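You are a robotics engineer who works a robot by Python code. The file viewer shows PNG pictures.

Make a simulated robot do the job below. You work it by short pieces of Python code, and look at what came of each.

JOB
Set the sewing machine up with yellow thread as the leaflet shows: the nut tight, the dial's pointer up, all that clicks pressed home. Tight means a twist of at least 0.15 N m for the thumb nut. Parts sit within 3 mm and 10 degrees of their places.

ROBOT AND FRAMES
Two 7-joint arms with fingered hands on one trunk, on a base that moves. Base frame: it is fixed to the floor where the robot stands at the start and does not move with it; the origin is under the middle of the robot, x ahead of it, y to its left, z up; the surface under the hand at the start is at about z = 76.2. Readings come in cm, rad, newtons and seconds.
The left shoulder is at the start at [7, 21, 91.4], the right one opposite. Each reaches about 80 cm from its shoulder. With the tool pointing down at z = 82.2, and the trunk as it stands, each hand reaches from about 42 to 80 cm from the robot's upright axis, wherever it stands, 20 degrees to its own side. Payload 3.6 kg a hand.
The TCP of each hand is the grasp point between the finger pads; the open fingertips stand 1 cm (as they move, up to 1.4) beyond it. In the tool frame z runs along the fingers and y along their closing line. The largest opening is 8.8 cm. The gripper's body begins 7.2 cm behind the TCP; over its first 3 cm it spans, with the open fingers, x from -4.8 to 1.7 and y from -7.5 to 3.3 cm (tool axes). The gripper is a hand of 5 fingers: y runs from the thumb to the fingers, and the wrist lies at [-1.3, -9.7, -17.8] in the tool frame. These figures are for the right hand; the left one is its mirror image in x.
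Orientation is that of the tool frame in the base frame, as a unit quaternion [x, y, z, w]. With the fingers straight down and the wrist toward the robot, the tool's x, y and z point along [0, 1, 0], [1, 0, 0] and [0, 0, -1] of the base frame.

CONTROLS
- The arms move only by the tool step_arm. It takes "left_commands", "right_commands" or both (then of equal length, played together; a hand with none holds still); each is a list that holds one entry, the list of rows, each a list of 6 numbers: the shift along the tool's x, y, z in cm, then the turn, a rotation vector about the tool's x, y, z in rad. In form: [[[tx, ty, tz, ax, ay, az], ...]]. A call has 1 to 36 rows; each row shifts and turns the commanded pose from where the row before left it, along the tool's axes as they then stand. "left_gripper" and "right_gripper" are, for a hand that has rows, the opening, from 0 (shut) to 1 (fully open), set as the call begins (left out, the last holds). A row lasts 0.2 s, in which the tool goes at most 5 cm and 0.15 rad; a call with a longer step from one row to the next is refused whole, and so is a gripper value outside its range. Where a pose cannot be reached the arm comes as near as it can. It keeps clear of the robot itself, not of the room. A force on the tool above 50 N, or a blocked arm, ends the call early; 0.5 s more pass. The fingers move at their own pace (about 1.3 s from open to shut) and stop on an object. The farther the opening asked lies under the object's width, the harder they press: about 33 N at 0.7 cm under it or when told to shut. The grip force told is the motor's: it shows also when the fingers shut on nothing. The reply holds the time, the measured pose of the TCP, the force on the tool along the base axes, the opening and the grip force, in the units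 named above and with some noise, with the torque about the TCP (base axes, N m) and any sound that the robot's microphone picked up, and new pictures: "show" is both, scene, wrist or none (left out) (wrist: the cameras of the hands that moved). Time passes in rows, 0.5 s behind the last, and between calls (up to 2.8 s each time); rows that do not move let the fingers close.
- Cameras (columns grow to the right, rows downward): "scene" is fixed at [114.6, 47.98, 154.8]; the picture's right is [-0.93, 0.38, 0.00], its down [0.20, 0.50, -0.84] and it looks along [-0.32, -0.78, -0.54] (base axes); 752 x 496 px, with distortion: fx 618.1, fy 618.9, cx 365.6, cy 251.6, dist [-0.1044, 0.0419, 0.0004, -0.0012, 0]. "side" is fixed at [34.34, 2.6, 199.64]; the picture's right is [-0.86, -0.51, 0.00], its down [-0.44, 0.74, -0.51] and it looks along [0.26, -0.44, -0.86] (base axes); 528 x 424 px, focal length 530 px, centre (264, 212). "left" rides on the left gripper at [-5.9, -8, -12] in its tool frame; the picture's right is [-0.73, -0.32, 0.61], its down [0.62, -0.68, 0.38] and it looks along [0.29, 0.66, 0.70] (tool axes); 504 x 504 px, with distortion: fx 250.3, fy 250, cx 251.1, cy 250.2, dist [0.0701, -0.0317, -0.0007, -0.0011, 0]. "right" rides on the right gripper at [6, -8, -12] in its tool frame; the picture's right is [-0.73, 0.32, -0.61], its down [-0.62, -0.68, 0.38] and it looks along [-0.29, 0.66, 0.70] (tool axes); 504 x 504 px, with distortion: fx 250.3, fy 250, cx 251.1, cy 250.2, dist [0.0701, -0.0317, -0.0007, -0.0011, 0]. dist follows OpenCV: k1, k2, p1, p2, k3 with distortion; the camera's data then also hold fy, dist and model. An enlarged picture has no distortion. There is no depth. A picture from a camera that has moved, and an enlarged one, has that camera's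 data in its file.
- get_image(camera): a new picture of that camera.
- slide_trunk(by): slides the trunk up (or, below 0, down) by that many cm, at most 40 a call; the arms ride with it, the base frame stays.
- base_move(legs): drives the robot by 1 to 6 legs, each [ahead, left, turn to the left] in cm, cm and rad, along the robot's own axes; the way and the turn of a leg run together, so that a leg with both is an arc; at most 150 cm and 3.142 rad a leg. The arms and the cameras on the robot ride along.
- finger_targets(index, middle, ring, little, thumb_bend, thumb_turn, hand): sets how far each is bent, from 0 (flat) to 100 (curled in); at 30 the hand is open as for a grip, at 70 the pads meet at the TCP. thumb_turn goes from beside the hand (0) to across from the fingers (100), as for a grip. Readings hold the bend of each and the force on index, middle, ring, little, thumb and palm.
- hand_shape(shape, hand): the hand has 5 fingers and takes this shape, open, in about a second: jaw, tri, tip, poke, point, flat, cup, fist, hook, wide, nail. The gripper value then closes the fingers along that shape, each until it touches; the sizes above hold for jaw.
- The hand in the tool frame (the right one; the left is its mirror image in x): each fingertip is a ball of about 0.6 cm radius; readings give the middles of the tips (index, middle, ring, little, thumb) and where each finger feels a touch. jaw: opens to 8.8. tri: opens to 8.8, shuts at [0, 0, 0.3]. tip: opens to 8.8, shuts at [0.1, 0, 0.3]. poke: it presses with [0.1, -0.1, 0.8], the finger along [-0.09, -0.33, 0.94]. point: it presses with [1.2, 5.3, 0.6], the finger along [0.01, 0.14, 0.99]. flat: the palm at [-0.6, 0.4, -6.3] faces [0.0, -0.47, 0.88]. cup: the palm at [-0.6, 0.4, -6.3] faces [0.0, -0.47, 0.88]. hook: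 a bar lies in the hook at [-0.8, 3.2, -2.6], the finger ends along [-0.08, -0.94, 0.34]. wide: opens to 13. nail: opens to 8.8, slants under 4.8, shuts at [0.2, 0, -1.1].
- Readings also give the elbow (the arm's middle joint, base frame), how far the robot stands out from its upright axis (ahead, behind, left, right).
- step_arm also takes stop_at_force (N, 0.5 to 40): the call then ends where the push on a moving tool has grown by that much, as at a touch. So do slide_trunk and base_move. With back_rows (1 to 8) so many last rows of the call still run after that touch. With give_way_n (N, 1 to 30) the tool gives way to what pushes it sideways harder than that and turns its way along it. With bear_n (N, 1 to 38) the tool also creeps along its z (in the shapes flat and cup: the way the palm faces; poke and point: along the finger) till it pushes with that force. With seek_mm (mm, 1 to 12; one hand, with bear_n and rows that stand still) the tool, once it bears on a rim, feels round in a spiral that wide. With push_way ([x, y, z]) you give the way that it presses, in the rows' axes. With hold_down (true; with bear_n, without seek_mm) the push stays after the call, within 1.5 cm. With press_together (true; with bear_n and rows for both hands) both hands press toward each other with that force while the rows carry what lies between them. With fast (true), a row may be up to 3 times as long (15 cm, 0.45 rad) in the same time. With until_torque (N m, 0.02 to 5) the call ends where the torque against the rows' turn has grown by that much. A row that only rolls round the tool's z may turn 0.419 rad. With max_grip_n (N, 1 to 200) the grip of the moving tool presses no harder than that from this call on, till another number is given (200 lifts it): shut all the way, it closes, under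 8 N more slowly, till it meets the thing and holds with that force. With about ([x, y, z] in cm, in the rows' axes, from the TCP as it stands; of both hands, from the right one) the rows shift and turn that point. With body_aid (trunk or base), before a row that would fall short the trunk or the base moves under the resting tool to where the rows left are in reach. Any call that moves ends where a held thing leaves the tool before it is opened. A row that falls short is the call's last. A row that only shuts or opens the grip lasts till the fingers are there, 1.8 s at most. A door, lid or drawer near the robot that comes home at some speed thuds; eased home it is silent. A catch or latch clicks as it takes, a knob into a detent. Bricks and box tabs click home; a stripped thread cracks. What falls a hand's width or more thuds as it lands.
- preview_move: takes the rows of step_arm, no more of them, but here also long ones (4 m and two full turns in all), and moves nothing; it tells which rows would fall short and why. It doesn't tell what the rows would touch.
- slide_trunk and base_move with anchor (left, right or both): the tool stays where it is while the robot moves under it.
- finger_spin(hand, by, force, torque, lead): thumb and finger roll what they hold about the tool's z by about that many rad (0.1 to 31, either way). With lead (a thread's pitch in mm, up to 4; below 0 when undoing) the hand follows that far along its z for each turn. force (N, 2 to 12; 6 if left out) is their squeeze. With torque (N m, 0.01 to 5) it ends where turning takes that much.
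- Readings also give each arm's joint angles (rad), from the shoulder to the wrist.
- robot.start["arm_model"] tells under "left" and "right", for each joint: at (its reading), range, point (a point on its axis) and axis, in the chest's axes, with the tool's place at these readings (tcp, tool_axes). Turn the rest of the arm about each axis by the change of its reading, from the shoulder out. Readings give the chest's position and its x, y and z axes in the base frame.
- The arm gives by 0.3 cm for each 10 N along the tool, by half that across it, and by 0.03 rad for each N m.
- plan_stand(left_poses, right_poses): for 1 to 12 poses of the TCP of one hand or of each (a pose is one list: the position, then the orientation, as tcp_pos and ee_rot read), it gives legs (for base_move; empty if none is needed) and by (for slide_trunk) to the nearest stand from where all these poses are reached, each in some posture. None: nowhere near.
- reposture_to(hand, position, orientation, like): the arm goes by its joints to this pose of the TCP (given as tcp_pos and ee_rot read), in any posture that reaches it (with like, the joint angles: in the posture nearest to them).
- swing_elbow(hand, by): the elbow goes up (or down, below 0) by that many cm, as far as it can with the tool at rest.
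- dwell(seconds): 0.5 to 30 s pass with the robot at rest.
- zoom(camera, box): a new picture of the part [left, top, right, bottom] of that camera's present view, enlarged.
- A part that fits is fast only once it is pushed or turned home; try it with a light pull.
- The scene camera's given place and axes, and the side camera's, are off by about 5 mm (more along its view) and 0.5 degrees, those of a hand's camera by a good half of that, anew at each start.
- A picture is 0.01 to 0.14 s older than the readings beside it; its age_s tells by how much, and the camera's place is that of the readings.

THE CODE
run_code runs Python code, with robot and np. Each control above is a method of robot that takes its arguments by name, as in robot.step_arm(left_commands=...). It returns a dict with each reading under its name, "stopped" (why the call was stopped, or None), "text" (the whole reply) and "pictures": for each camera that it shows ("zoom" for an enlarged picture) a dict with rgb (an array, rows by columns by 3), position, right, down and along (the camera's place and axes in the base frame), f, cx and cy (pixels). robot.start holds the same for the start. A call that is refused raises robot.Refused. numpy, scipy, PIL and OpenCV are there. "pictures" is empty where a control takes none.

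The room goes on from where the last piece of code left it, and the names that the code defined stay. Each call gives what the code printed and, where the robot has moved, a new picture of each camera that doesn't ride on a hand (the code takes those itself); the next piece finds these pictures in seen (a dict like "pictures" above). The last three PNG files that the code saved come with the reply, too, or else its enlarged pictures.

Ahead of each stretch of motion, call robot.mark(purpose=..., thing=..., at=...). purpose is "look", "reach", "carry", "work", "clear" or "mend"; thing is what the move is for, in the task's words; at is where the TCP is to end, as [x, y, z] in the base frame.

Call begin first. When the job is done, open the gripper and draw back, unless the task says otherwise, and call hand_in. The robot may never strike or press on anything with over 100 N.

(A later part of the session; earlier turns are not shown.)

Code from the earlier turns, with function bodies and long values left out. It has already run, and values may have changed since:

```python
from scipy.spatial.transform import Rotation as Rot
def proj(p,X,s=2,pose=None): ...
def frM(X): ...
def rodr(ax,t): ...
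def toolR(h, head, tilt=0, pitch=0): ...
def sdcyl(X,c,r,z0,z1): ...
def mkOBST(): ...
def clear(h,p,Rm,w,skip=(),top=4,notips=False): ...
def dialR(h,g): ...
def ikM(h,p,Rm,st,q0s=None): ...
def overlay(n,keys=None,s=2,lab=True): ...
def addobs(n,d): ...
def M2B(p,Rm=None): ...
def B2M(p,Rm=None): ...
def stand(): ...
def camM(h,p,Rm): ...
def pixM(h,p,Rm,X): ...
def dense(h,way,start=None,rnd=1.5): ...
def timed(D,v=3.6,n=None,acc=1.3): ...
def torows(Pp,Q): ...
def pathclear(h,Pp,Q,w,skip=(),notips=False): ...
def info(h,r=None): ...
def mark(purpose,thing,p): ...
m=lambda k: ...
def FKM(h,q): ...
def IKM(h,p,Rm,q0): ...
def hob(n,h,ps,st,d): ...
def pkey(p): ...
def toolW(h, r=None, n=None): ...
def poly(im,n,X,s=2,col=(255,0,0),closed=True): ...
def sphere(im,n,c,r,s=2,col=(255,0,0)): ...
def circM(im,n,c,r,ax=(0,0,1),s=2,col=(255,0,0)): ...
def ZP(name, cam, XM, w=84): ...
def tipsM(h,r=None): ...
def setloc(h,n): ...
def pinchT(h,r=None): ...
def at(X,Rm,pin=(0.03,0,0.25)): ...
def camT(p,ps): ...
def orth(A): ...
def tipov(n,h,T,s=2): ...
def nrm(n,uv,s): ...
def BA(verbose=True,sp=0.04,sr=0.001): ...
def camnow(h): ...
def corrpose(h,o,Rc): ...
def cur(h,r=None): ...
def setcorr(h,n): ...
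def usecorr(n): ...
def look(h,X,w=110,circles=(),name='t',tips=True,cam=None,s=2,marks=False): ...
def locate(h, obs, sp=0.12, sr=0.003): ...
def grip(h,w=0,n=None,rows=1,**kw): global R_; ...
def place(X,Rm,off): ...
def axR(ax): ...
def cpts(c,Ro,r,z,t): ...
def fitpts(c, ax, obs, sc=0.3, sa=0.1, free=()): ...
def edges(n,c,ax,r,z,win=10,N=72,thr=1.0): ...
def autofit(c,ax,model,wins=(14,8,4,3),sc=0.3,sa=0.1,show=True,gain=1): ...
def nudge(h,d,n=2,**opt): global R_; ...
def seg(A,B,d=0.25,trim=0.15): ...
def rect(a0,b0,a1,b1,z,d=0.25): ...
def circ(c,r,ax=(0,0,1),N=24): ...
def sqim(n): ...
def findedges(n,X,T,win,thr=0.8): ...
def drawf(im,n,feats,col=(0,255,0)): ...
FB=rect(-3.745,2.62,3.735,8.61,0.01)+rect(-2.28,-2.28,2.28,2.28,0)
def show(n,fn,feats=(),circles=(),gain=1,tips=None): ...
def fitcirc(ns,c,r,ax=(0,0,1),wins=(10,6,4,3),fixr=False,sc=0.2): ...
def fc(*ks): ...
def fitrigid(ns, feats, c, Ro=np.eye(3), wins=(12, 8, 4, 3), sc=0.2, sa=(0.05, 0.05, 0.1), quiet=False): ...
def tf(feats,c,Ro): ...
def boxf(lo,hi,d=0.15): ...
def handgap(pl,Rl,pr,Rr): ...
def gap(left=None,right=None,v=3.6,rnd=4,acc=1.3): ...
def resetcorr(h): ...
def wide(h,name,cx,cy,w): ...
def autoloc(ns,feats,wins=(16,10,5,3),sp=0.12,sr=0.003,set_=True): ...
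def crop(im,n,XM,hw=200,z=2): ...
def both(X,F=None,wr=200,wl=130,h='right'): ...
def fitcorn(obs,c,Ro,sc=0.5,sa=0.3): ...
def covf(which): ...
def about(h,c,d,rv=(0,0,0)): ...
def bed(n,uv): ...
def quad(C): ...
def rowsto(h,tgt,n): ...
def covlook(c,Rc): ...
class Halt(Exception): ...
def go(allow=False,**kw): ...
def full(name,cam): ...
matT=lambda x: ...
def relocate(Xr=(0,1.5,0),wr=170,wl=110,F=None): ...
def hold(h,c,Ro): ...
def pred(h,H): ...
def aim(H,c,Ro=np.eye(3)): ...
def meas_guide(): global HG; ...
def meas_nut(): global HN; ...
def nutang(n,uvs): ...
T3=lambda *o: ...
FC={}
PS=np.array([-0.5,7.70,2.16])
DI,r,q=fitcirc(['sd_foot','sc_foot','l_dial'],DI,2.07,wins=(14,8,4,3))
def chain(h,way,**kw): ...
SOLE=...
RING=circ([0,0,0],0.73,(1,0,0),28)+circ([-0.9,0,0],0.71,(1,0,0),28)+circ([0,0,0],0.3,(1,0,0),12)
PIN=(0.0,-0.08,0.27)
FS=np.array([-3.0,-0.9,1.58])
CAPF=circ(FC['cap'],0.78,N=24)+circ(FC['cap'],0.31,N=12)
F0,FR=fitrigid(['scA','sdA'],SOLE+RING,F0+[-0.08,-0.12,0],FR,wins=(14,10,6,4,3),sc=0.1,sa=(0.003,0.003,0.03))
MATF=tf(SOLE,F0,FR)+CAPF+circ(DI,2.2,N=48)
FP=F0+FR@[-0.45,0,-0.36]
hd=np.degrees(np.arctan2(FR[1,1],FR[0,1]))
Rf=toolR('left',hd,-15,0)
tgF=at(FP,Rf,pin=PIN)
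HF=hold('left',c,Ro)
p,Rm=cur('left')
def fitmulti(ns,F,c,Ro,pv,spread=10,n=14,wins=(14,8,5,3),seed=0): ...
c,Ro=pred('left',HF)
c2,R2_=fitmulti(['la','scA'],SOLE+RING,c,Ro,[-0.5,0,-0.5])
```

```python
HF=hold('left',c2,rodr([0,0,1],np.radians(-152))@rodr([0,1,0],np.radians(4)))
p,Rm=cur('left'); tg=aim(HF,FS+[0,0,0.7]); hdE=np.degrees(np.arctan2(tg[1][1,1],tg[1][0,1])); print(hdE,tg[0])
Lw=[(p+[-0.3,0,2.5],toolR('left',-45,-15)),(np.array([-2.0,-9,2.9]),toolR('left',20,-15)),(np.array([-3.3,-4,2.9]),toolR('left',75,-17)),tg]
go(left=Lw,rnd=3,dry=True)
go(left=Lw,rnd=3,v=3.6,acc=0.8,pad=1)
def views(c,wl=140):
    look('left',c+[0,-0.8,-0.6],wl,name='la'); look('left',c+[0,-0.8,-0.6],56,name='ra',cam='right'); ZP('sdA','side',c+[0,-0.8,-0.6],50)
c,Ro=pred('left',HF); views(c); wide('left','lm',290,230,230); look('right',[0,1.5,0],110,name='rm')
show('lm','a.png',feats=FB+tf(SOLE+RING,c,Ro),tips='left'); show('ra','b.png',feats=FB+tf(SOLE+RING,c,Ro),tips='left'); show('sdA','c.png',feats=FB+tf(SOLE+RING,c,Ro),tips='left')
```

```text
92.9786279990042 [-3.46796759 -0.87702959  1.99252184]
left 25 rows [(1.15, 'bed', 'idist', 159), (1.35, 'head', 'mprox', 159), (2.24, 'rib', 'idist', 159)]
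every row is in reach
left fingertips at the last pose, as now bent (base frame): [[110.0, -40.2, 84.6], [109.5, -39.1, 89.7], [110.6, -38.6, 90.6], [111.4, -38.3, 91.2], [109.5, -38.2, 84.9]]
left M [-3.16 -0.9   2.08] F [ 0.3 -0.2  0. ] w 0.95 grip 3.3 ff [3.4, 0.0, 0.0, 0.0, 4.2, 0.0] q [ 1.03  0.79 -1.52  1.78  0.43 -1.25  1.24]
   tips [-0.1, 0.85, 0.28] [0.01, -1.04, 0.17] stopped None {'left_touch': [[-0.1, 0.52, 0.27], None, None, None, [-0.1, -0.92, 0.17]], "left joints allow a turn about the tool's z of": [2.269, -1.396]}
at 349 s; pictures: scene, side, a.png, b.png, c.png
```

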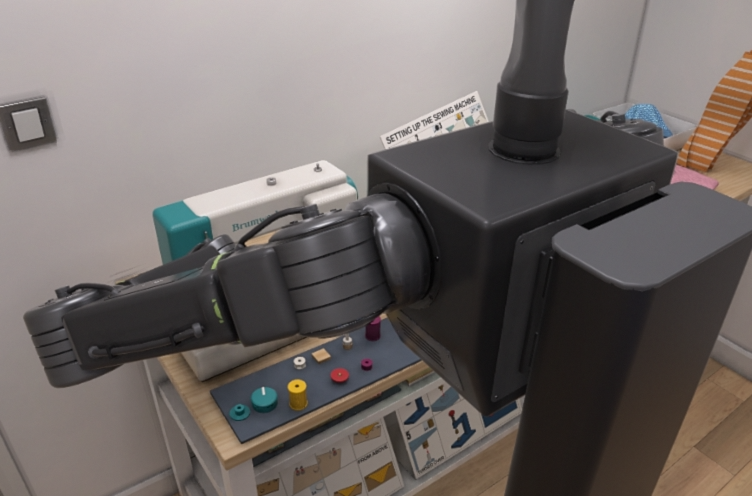

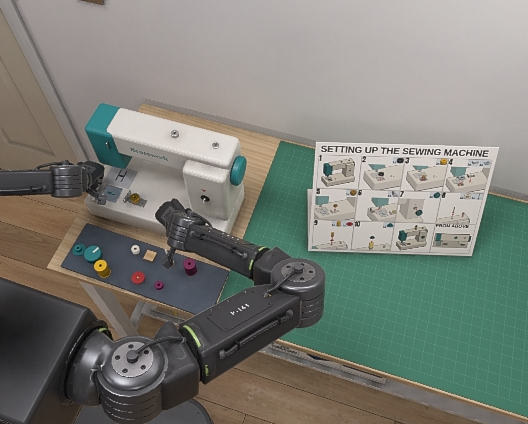

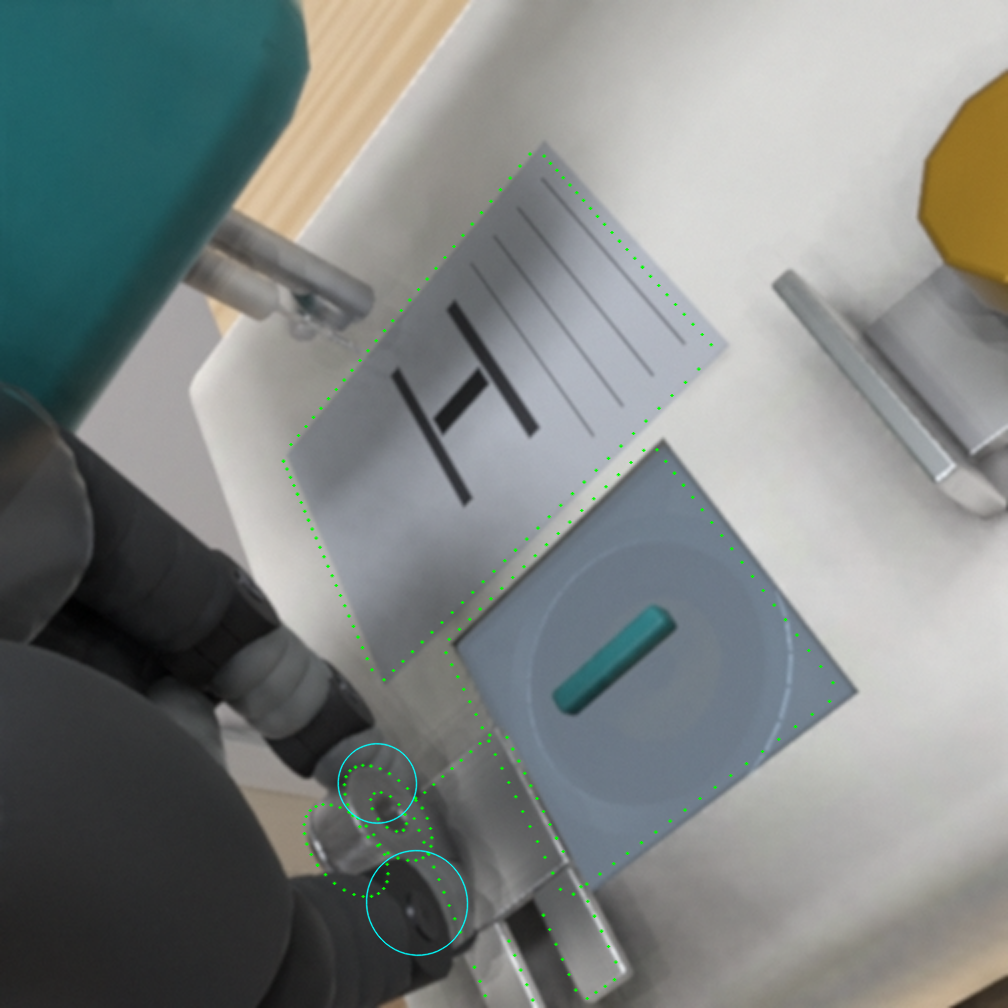

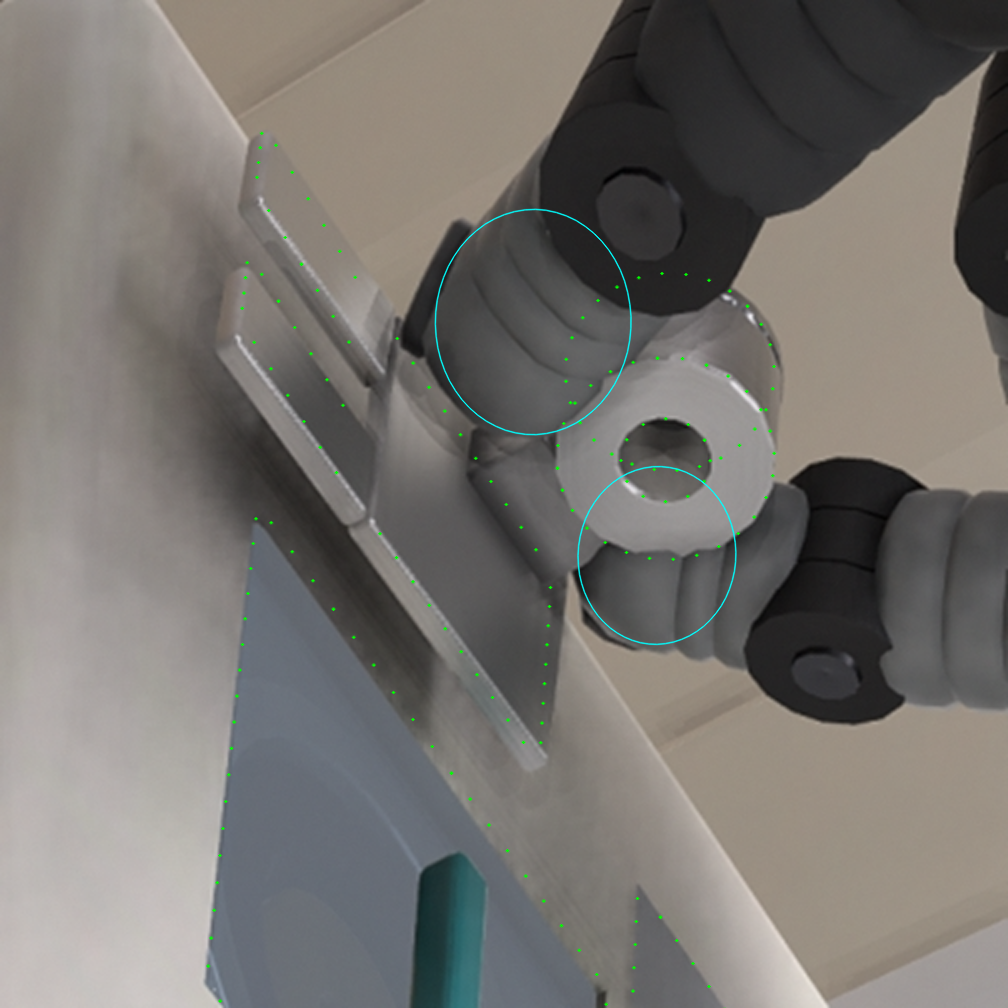

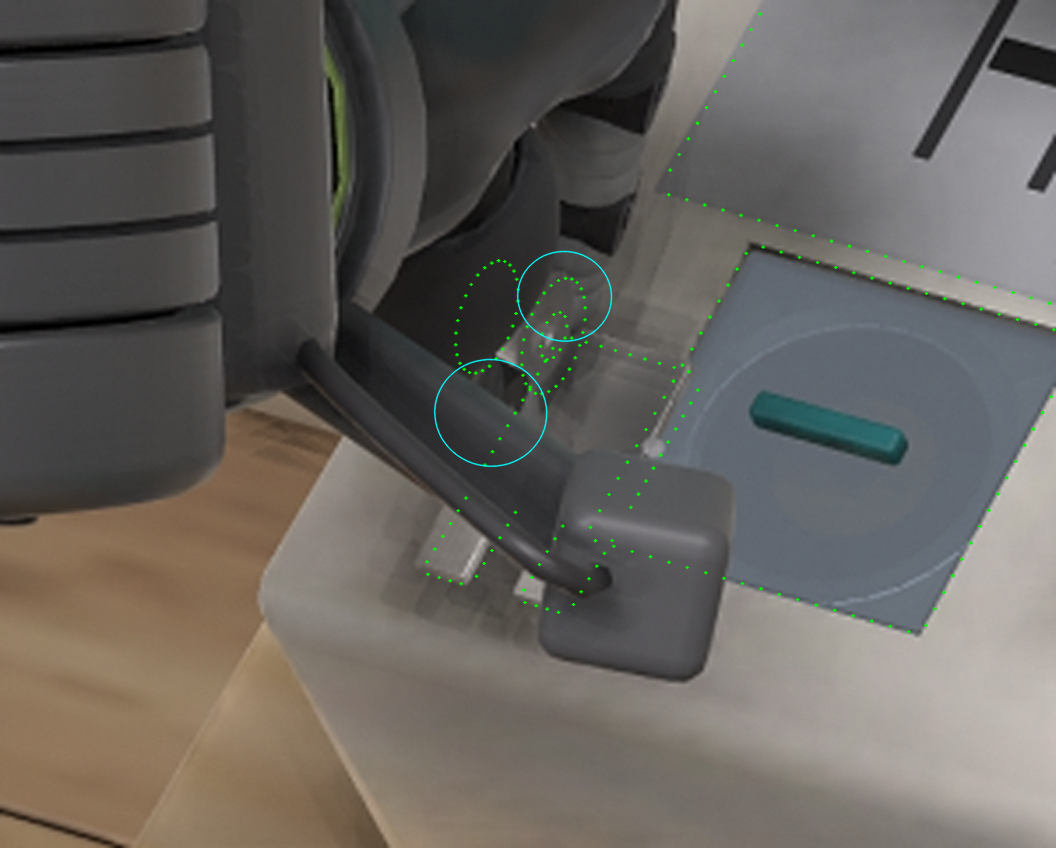

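```python
autoloc('lm',FB,wins=(22,14,8,4,3)); usecorr('la'); autoloc('rm',FB,wins=(14,8,4,3)); usecorr('ra')
c,Ro=pred('left',HF); c,Ro=fitmulti(['la','ra'],SOLE+RING,c,Ro,[-0.5,0,-0.5],spread=6,n=8); HF=hold('left',c,Ro)
p,Rm=cur('left'); print('pinch in foot frame',Ro.T@(p+Rm@PIN-c))
for tl in(48,51,54):
    Rm=toolR('left',90,tl,0); print(tl,clear('left',*at(PS+[-0.5,0,-0.52],Rm,PIN),0.9,top=3,skip=('pflange','pbar'),notips=True),clear('left',*at([-3.4,-0.7,1.12],Rm,PIN),1.9,top=2,notips=True))
tg=aim(HF,[-3.0,-0.75,1.58-0.2]); print(tg[0]-cur('left')[0],np.degrees(Rot.from_matrix(tg[1]@cur('left')[1].T).as_rotvec()))
```

```text
left located: inliers 160 / 165 of 176; corr left tcp shift [-0.189  0.162 -0.08 ] total [-0.13  0.14 -0.07] [ 0.04  0.08 -0.06]
right located: inliers 145 / 148 of 176; corr right tcp shift [-0.011  0.023 -0.   ] total [-0.17 -0.15 -0.11] [-0.1   0.09  0.08]
centre [-2.827 -0.827  2.321] yaw,pitch(y),roll(x) [-0.5  2.6  0.7] score 102 [np.int64(102), np.int64(92), np.int64(88), np.int64(84), np.int64(83)]
pinch in foot frame [-0.54032553 -0.01028703 -0.61344079]
48 [(0.44, 'head', 'thenar'), (1.06, 'bed', 'lmid'), (1.25, 'needle', 'tprox')] [(1.43, 'bed', 'imid'), (3.21, 'head', 'iprox')]
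51 [(0.73, 'head', 'iprox'), (0.81, 'bed', 'lmid'), (1.31, 'needle', 'tprox')] [(1.32, 'bed', 'mmid'), (3.23, 'rib', 'imid')]
54 [(0.56, 'bed', 'lmid'), (1.0, 'head', 'iprox'), (1.37, 'needle', 'tprox')] [(1.21, 'bed', 'mmid'), (3.25, 'rib', 'imid')]
[-0.15827984  0.06834054 -0.96506853] [-0.71410481 -2.58854954  0.51341946]
at 349 s; pictures: none, as the robot has not moved
```

```python
nudge('left',[-0.1,0.07,-0.95],n=5,stop_at_force=1.5)
c,Ro=pred('left',HF); print(c)
p,Rm=cur('left')
R_=robot.step_arm(left_commands=[[[0.]*6,(Rm.T@np.array([0,0,0.2])).tolist()+[0,0,0]]],left_gripper=2.0/8.8); info('left')
c=np.array([c[0],c[1],1.58]); Ro=np.eye(3); views(c); wide('left','lm',290,230,230); autoloc('lm',FB,wins=(22,14,8,4,3)); usecorr('la')
c,Ro=fitmulti(['la','ra'],SOLE+RING,c,Ro,[-0.5,0,-0.5],spread=6,n=8)
show('la','a.png',feats=tf(SOLE+RING,c,Ro),tips='left'); show('ra','b.png',feats=tf(SOLE+RING,c,Ro),tips='left')
p,Rm=cur('left'); print('pinch in foot frame',Ro.T@(p+Rm@PIN-c))
```

```text
left M [-3.5  -0.68  1.3 ] F [-0.8  0.3  1.2] w 0.96 grip 4.0 ff [3.5, 0.0, 0.1, 0.0, 4.5, 0.0] q [ 1.01  0.78 -1.52  1.76  0.42 -1.24  1.24]
   tips [-0.1, 0.85, 0.28] [0.01, -1.04, 0.17] stopped stopped in row 5 (left hand): the force on the tool changed by as much as was asked; the commanded pose now lies on the row's line, as far along as the tool got {'left_touch': [[-0.02, 0.44, 0.27], None, None, None, [-0.04, -0.98, 0.26]], "left joints allow a turn about the tool's z of": [2.269, -1.396], 'stopped in row 5 (left hand)': "the force on the tool changed by as much as was asked; the commanded pose now lies on the row's line, as far along as the tool got"}
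[-2.98578511 -0.76745802  1.62280298]
left M [-3.47 -0.56  1.36] F [ 0.1 -0.5 -0.7] w 2.13 grip 0.2 ff [0.0, 0.0, 0.0, 0.0, 0.1, 0.0] q [ 1.02  0.79 -1.52  1.77  0.42 -1.24  1.24]
   tips [-0.03, 1.51, 0.31] [-0.05, -1.69, 0.2] stopped None {"left joints allow a turn about the tool's z of": [2.269, -1.396]}
left located: inliers 160 / 161 of 176; corr left tcp shift [ 0.033 -0.052 -0.004] total [-0.09  0.09 -0.08] [ 0.03  0.06 -0.17]
centre [-2.92  -0.775  1.524] yaw,pitch(y),roll(x) [-0.1  0.3 -0.5] score 108 [np.int64(108), np.int64(102), np.int64(98), np.int64(96), np.int64(95)]
pinch in foot frame [-0.56782726  0.07952882 -0.43443235]
at 352 s; pictures: scene, side, a.png, b.png
```

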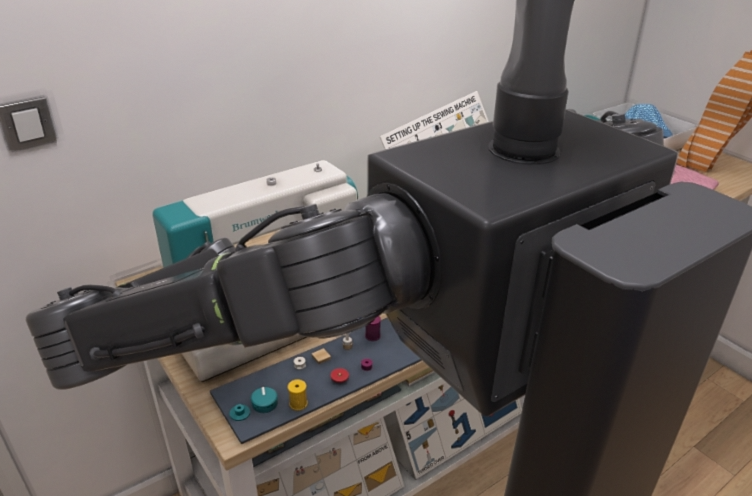

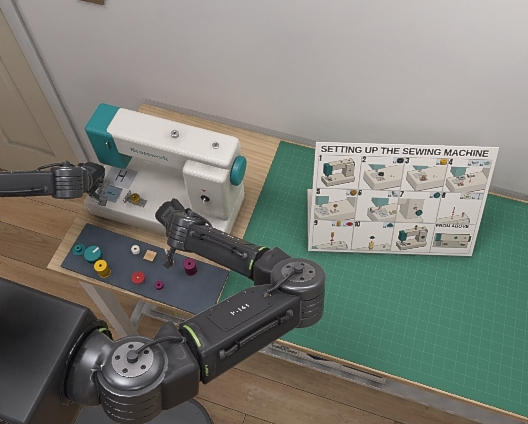

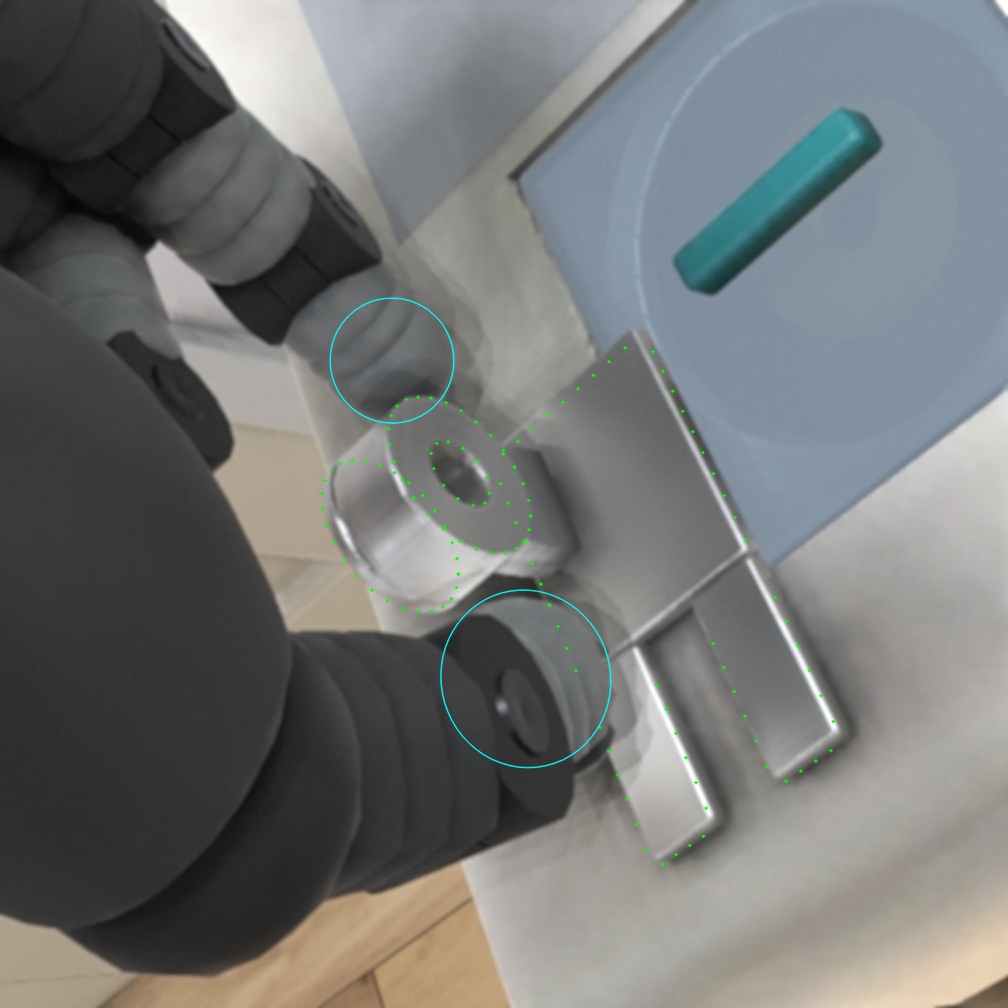

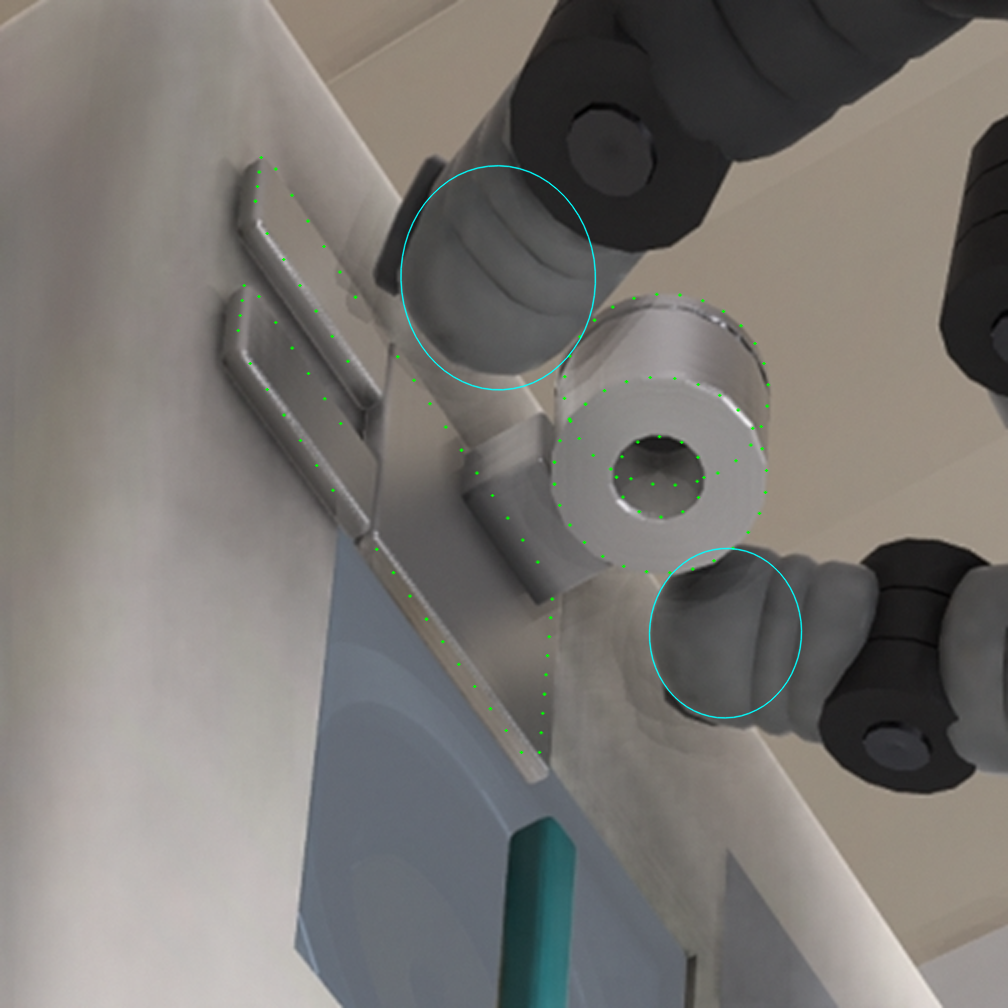

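```python
FB0,FBR=c.copy(),rodr([0,0,1],np.radians(-0.1)); FB0[2]=1.56
Rt=toolR('left',90,52,0); p,Rm=cur('left')
X=FB0+[-0.48,0,-0.45]
Lw=[at(X+[-0.05,0,0.35],toolR('left',91.5,-8,0),PIN),at(X+[-0.1,0,0.35],toolR('left',90,44,0),PIN),at(X+[0,0,0.05],Rt,PIN)]
go(left=Lw,dry=True,lw=2.5)
mark('reach','presser foot',Lw[-1][0])
go(left=Lw,lw=2.5,v=3.6,acc=1.0,pad=1)
def footview(c,Ro,wl=140,spread=6,n=8,ns=('la','ra'),fit=True):
    views(c,wl); look('left',[0,2.5,0],230,name='lm'); autoloc('lm',FB,wins=(22,14,8,4,3)); usecorr('la')
    if fit: c,Ro=fitmulti(list(ns),SOLE+RING,c,Ro,[-0.5,0,-0.5],spread=spread,n=n)
    show('la','a.png',feats=tf(SOLE+RING,c,Ro),tips='left',gain=1.2); show('ra','b.png',feats=tf(SOLE+RING,c,Ro),tips='left'); show('lm','c.png',feats=FB)
    p,Rm=cur('left'); print('pinch in foot frame',(Ro.T@(p+Rm@PIN-c)).round(2),[(Ro.T@(t-c)).round(2) for t in tipsM('left')]); return c,Ro
c,Ro=footview(FB0,FBR)
```

```text
left 12 rows [(0.46, 'bed', 'idist', 0), (0.93, 'head', 'mprox', 0), (2.07, 'rib', 'idist', 66)]
every row is in reach
left fingertips at the last pose, as now bent (base frame): [[110.1, -40.8, 84.2], [113.5, -38.2, 86.4], [114.9, -37.7, 85.7], [115.7, -37.2, 85.1], [109.5, -37.6, 84.3]]
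left M [-3.85 -0.64  1.3 ] F [-0.2 -0.1  0. ] w 2.55 grip 0.0 ff [0.1, 0.0, 0.1, 0.0, 0.1, 0.0] q [ 0.52  0.96 -1.    1.45  2.22 -0.34 -0.19]
   tips [-0.06, 1.72, 0.27] [0.0, -1.86, 0.18] stopped None {"left joints allow a turn about the tool's z of": [1.047, 0.0]}
left located: inliers 145 / 151 of 176; corr left tcp shift [ 0.213 -0.045  0.054] total [ 0.12  0.04 -0.02] [-0.07  0.05 -0.03]
centre [-2.943 -0.766  1.499] yaw,pitch(y),roll(x) [-0.6 -0.7 -3.1] score 94 [np.int64(94), np.int64(93), np.int64(89), np.int64(85), np.int64(82)]
pinch in foot frame [-0.48  0.02 -0.3 ] [array([-0.47,  1.81, -0.16]), array([-0.53, -1.76, -0.34])]
at 356 s; pictures: scene, side, a.png, b.png, c.png
```

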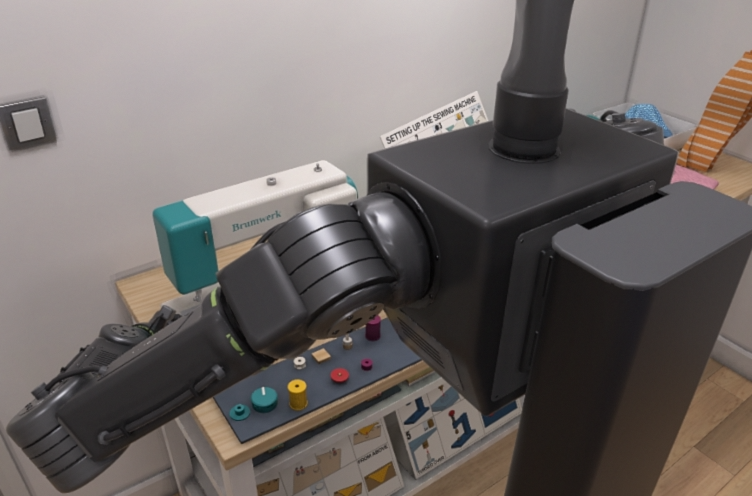

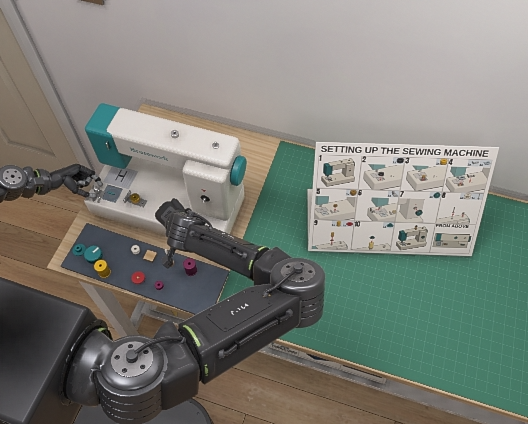

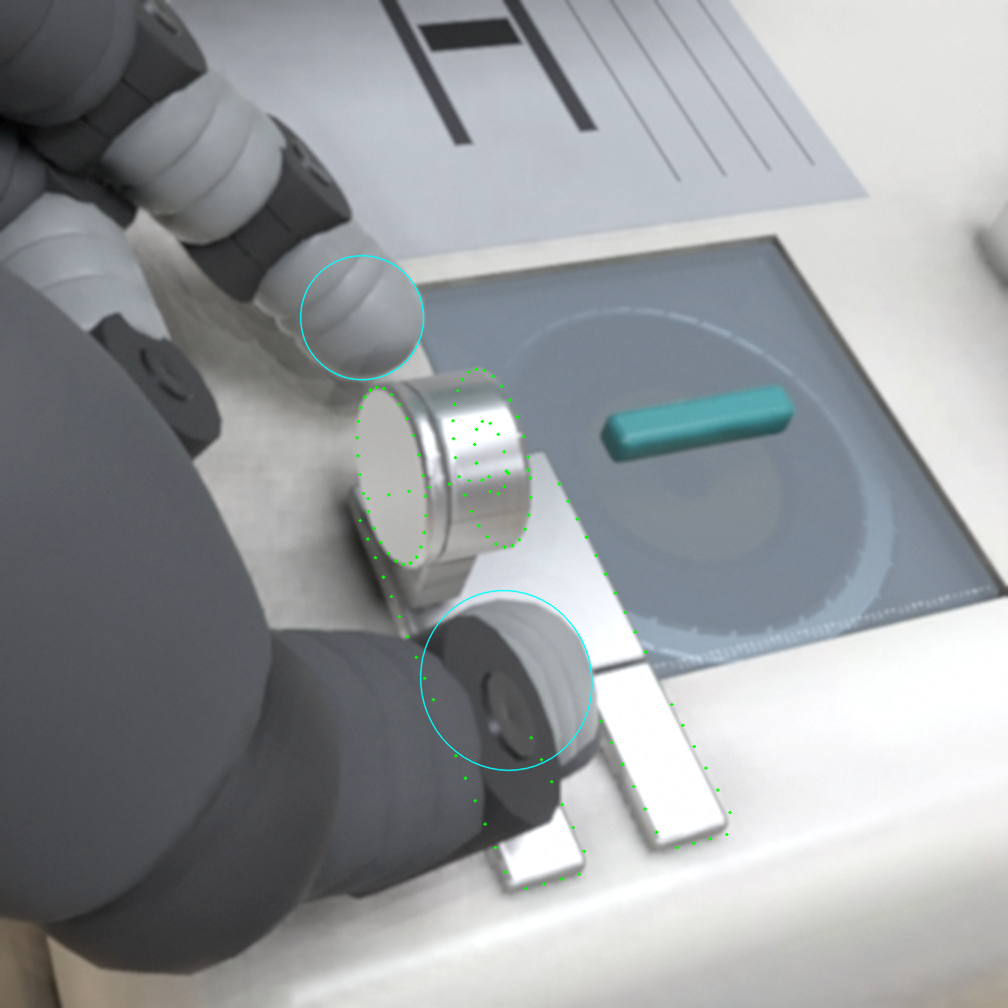

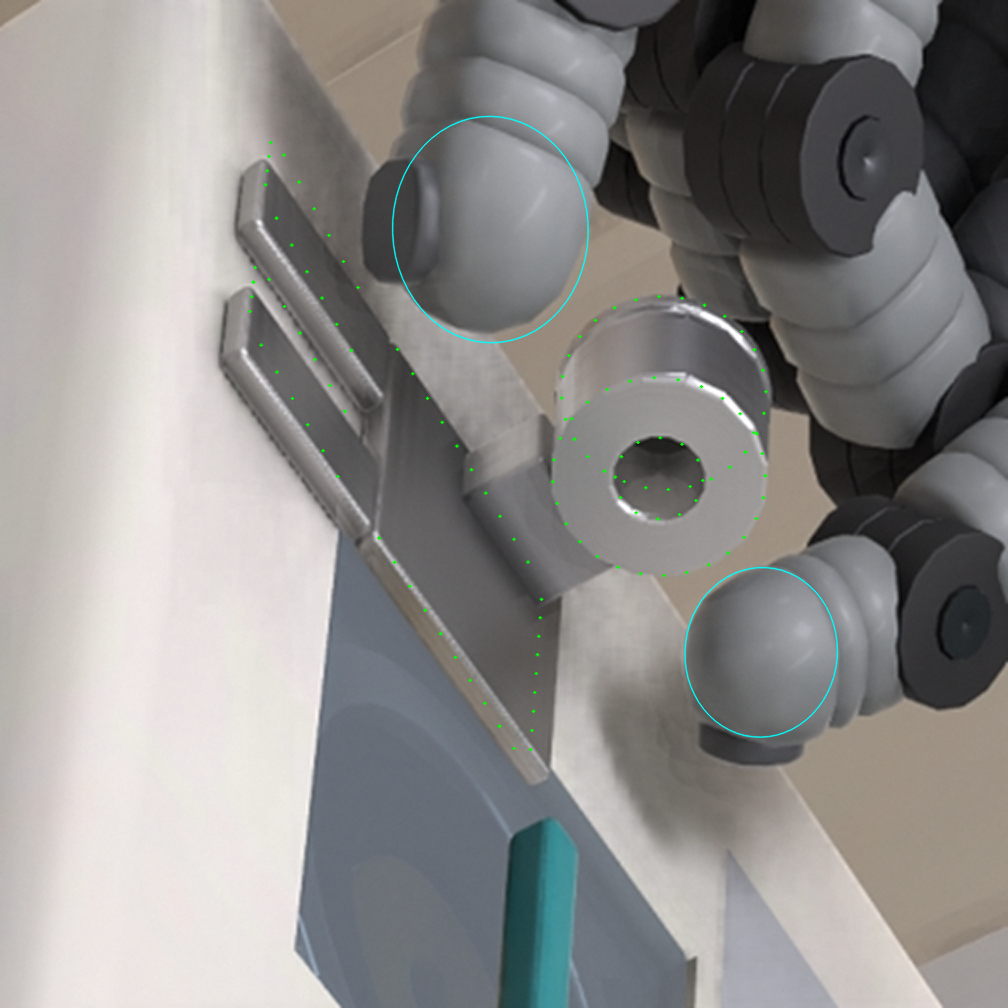

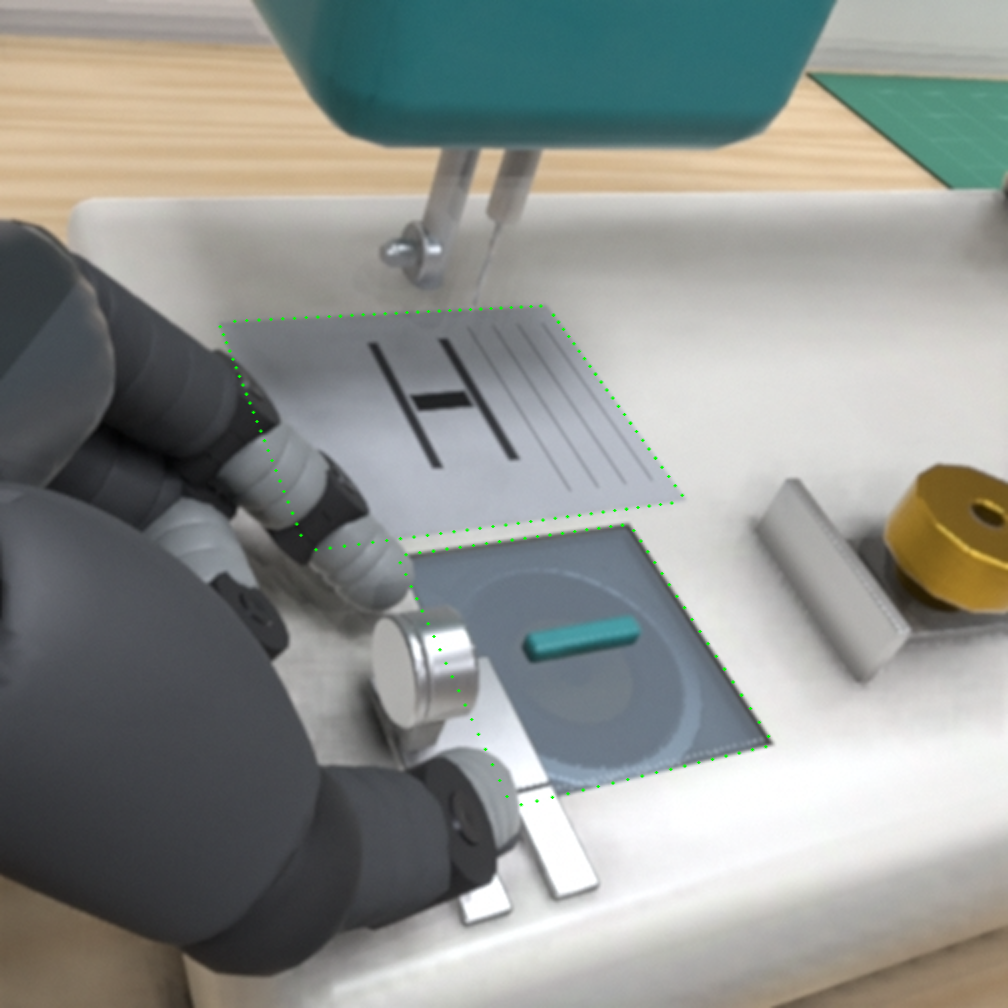

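```python
zt=-1.38; zb=-1.56
S_la=seg([1.28,-2.9,zt],[1.28,0.76,zt],0.15)+seg([0.55,0.76,zt],[1.28,0.76,zt],0.12,0.08)+seg([0.61,-2.91,zt],[1.28,-2.91,zt],0.1,0.1)+seg([-0.7,-2.91,zt],[-0.03,-2.91,zt],0.1,0.1)+seg([0.61,-2.9,zt],[0.61,-1.8,zt],0.15)+seg([-0.03,-2.9,zt],[-0.03,-2.4,zt],0.1,0.1)+circ([-0.9,0,0],0.69,(1,0,0),28)+[f for f in circ([0,0,0],0.72,(1,0,0),36) if f[0][2]>0.1]
S_ra=seg([1.28,-2.9,zb],[1.28,0.76,zb],0.15)+seg([-0.3,0.76,zt],[1.28,0.76,zt],0.15)+seg([0.61,-2.91,zb],[1.28,-2.91,zb],0.12,0.1)+seg([-0.7,-2.91,zb],[-0.03,-2.91,zb],0.12,0.1)+seg([0.61,-2.9,zt],[0.61,-1.5,zt],0.15)+seg([-0.7,-2.9,zt],[-0.7,-1.5,zt],0.15)+circ([0,0,0],0.73,(1,0,0),32)+circ([0,0,0],0.31,(1,0,0),14)
FM={'la':S_la,'ra':S_ra,'sdA':SOLE+circ([0,0,0],0.73,(1,0,0),28)}
c,Ro=fitrigid(['la','ra','sdA'],FM,FB0,FBR,wins=(10,6,4,3),sc=0.05,sa=(0.001,0.001,0.02))
c_,Ro_=fitrigid(['la','ra','sdA'],FM,c,Ro,wins=(6,4,3),sc=0.1,sa=(0.1,0.1,0.1))
FB0,FBR=c,Ro
for n,fn in(('la','a.png'),('ra','b.png'),('sdA','c.png')): show(n,fn,feats=tf(FM[n],c,Ro),tips='left')
p,Rm=cur('left'); d=FB0+[-0.43,0,-0.52]-(p+Rm@PIN); print(d)
```

```text
centre [-2.969 -0.769  1.565] rot deg [ 0.36 -0.04  0.41] inl 158 / 191
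centre [-2.971 -0.772  1.565] rot deg [ 0.38 -0.16  0.38] inl 158 / 196
[ 0.02070434 -0.0082841  -0.14500468]
at 356 s; pictures: a.png, b.png, c.png
```

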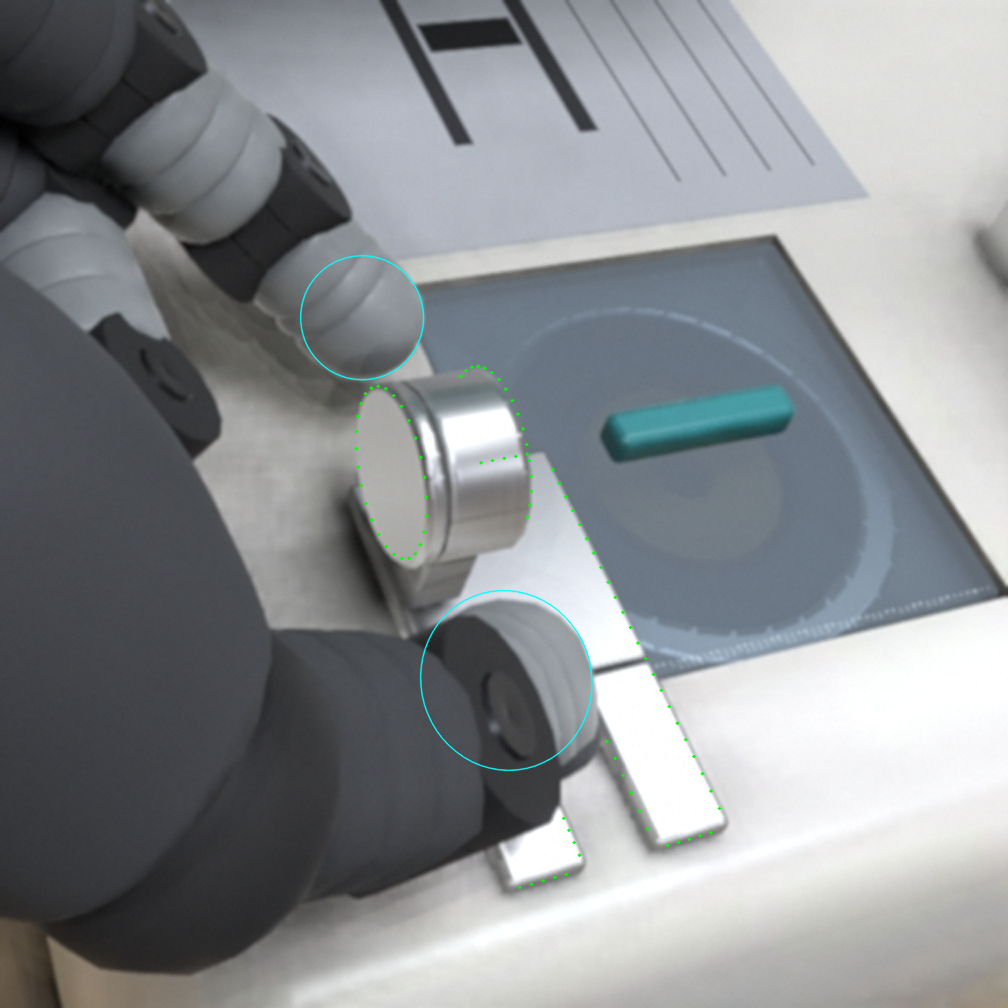

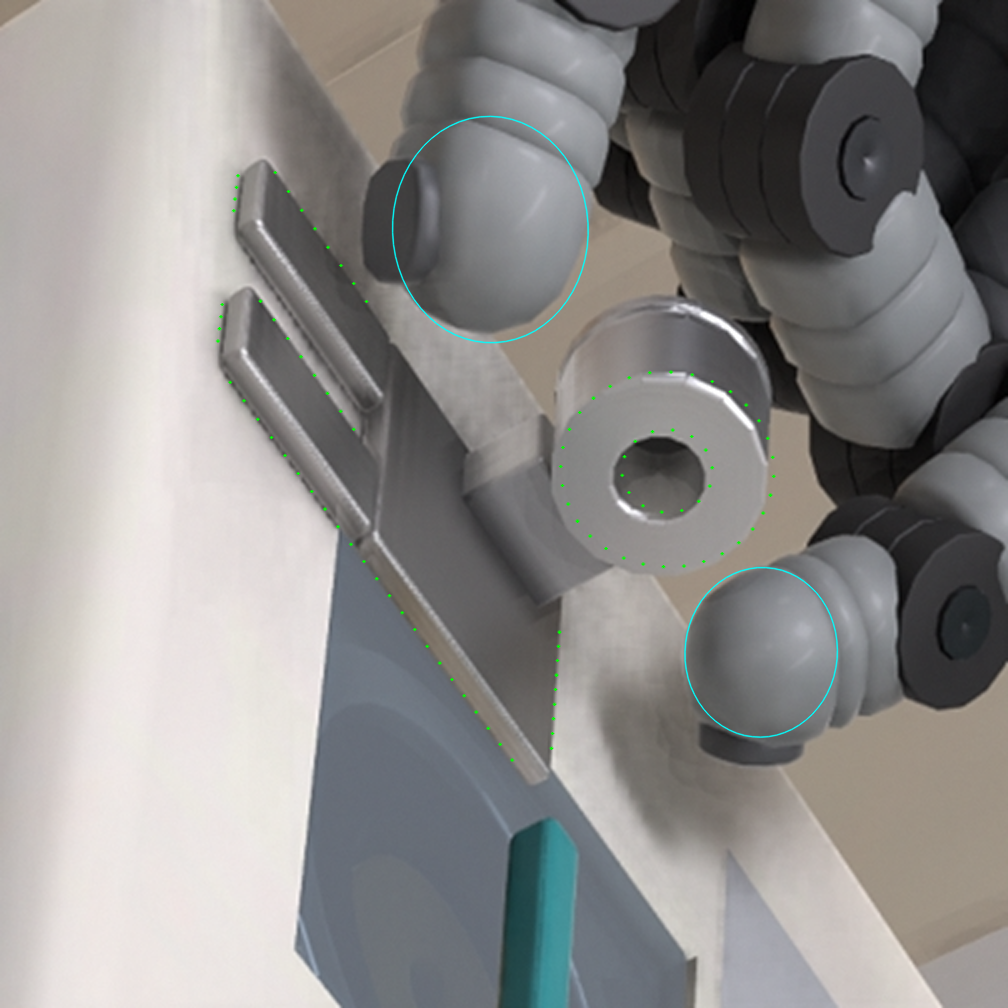

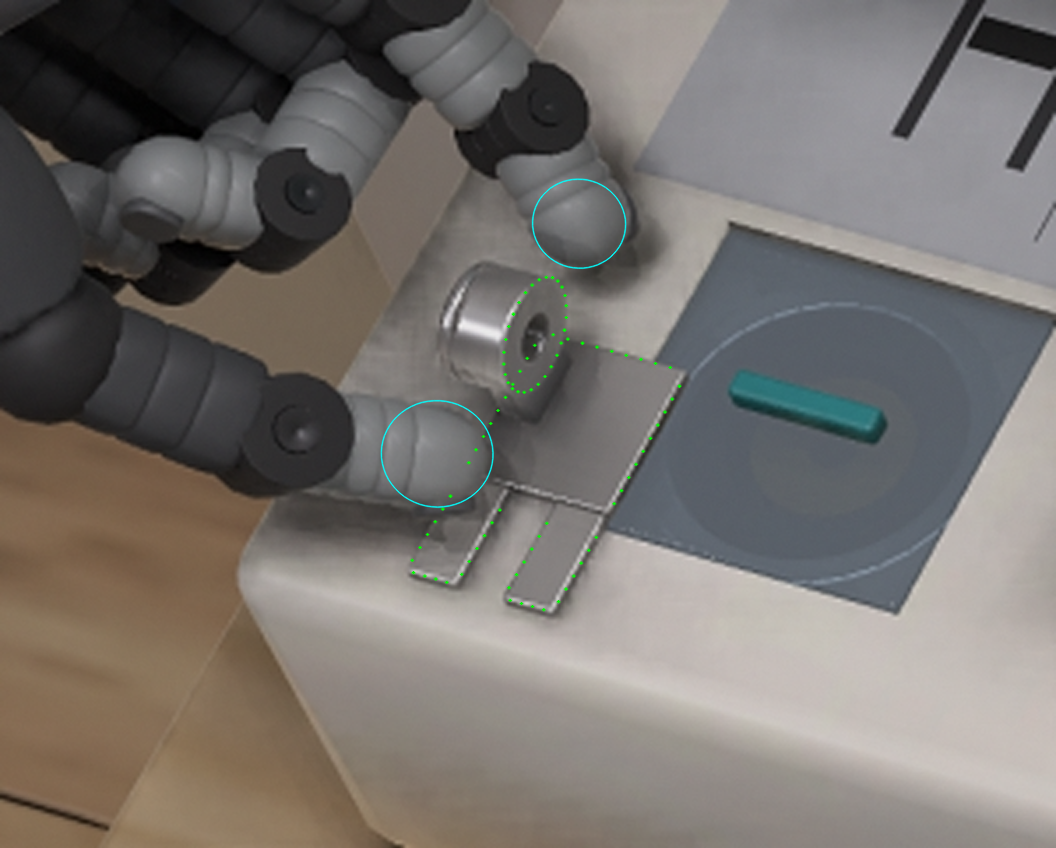

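```python
def mkFM(zt=-1.325,zb=-1.5):
    S_la=seg([1.28,-2.9,zt],[1.28,0.76,zt],0.15)+seg([0.61,-2.91,zt],[1.28,-2.91,zt],0.1,0.1)+seg([-0.7,-2.91,zt],[-0.03,-2.91,zt],0.1,0.1)+seg([0.61,-2.9,zt],[0.61,-1.6,zt],0.15)+seg([-0.03,-2.9,zt],[-0.03,-2.1,zt],0.1,0.1)+[f for f in circ([-0.9,0,0],0.69,(1,0,0),36) if f[0][2]>-0.3]+[f for f in circ([0,0,0],0.72,(1,0,0),36) if f[0][2]>0.1]
    S_ra=seg([1.28,-2.9,zb],[1.28,0.76,zb],0.15)+seg([-0.3,0.76,zt],[1.28,0.76,zt],0.15)+seg([0.61,-2.91,zb],[1.28,-2.91,zb],0.12,0.1)+seg([-0.7,-2.91,zb],[-0.03,-2.91,zb],0.12,0.1)+seg([0.61,-2.9,zt],[0.61,-1.5,zt],0.15)+seg([-0.7,-2.9,zt],[-0.7,-1.5,zt],0.15)+circ([0,0,0],0.73,(1,0,0),32)+circ([0,0,0],0.31,(1,0,0),14)
    S_sd=[(X+[0,0,zt+1.38],T) for X,T in SOLE]+circ([0,0,0],0.73,(1,0,0),28)
    return {'la':S_la,'ra':S_ra,'sdA':S_sd}
FM=mkFM()
FB0,FBR=fitrigid(['la','ra','sdA'],FM,FB0-[0,0,0.055],FBR,wins=(6,4,3),sc=0.1,sa=(0.1,0.1,0.1))
def fitmulti(ns,F,c,Ro,pv,spread=10,n=14,wins=(14,8,5,3),seed=0):
    rng=np.random.default_rng(seed); best=[]; pvM=c+Ro@np.array(pv,float)
    FF={k:(F[k] if isinstance(F,dict) else F) for k in ns}; XT={k:(np.array([f[0] for f in v]),np.array([f[1] for f in v])) for k,v in FF.items()}
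    for i in range(n):
        Q=np.eye(3) if i==0 else Rot.from_rotvec(np.radians(rng.normal(0,spread/2,3))).as_matrix()
        c_,R1=fitrigid(ns,FF,pvM+Q@(c-pvM),Q@Ro,wins=wins,sc=0.15,sa=(0.1,0.1,0.1),quiet=True); k=0
        for nn in ns:
            X,T=XT[nn]; ok,Qe,Nn=findedges(nn,c_+X@R1.T,T@R1.T,4); k+=int((ok&(abs(((proj(nn,frM(c_+X@R1.T))-Qe)*Nn).sum(1))<1.5)).sum())
        best.append((k,c_,R1))
    k,c,Ro=max(best,key=lambda t:t[0]); c,Ro=fitrigid(ns,FF,c,Ro,wins=(4,3),sc=0.15,sa=(0.1,0.1,0.1),quiet=True)
    print('centre',c.round(3),'yaw,pitch(y),roll(x)',Rot.from_matrix(Ro).as_euler('ZYX',degrees=True).round(1),'score',sorted([b[0] for b in best])[::-1][:5]); return c,Ro
def footview(c=None,Ro=None,wl=140,spread=8,n=10,ns=('la','ra','sdA'),third='sdA'):
    global HF
    look('left',[0,3.5,0],230,name='lm'); autoloc('lm',FB,wins=(22,14,8,4,3))
    if c is None: c,Ro=pred('left',HF)
    views(c,wl); c,Ro=fitmulti(list(ns),FM,c,Ro,[-0.5,0,-0.5],spread=spread,n=n); HF=hold('left',c,Ro)
    ST_=[(PS,0.55,(1,0,0)),(PS+[-0.42,0,0],0.26,(1,0,0)),(PS+[-0.6,0,0],0.1,(1,0,0))]
    for n_,fn in(('la','a.png'),('ra','b.png'),('sdA','c.png')): show(n_,fn,feats=tf(FM[n_],c,Ro),circles=ST_,gain=1.2)
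    p,Rm=cur('left'); print('pinch in foot frame',(Ro.T@(p+Rm@PIN-c)).round(2),[(Ro.T@(t-c)).round(2) for t in tipsM('left')]); return c,Ro
p,Rm=cur('left'); d=FB0+[-0.43,0,-0.48]-(p+Rm@PIN); print(d)
nudge('left',d,n=1)
grip('left',0,n=12,rows=1)
c,Ro=footview(FB0,FBR)
```

```text
centre [-2.961 -0.768  1.516] rot deg [0.45 0.19 0.38] inl 169 / 202
[ 0.02854762 -0.00746345 -0.15391111]
left M [-3.46 -0.7   1.14] F [-0.2  0.7  0.7] w 2.55 grip 0.0 ff [0.0, 0.1, 0.0, 0.0, 0.0, 0.0] q [ 0.52  0.95 -1.    1.45  2.21 -0.34 -0.19]
   tips [-0.06, 1.72, 0.27] [0.0, -1.86, 0.18] stopped None {"left joints allow a turn about the tool's z of": [1.047, 0.0]}
left M [-3.45 -0.71  1.14] F [ 0.3  0.  -0.7] w 0.96 grip 6.6 ff [5.2, 0.0, 0.1, 0.0, 6.1, 0.1] q [ 0.52  0.95 -1.    1.45  2.21 -0.34 -0.19]
   tips [-0.02, 0.8, 0.26] [0.03, -1.11, 0.16] stopped None {'left_mean force': [0.09, -0.03, 0.03], 'left_touch': [[-0.13, 0.51, 0.17], None, None, None, [-0.12, -0.78, 0.22]], 'right_mean force': [0.02, 0.24, 0.08], "left joints allow a turn about the tool's z of": [1.047, 0.0]}
left located: inliers 140 / 147 of 176; corr left tcp shift [-0.075 -0.025  0.062] total [0.04 0.02 0.04] [-0.02  0.12  0.06]
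centre [-2.839 -0.817  1.557] yaw,pitch(y),roll(x) [-4.6  2.3  2. ] score [116, 115, 107, 100, 96]
pinch in foot frame [-0.45 -0.05 -0.54] [array([-0.52,  0.83, -0.55]), array([-0.47, -1.08, -0.46])]
at 358 s; pictures: scene, side, a.png, b.png, c.png
```

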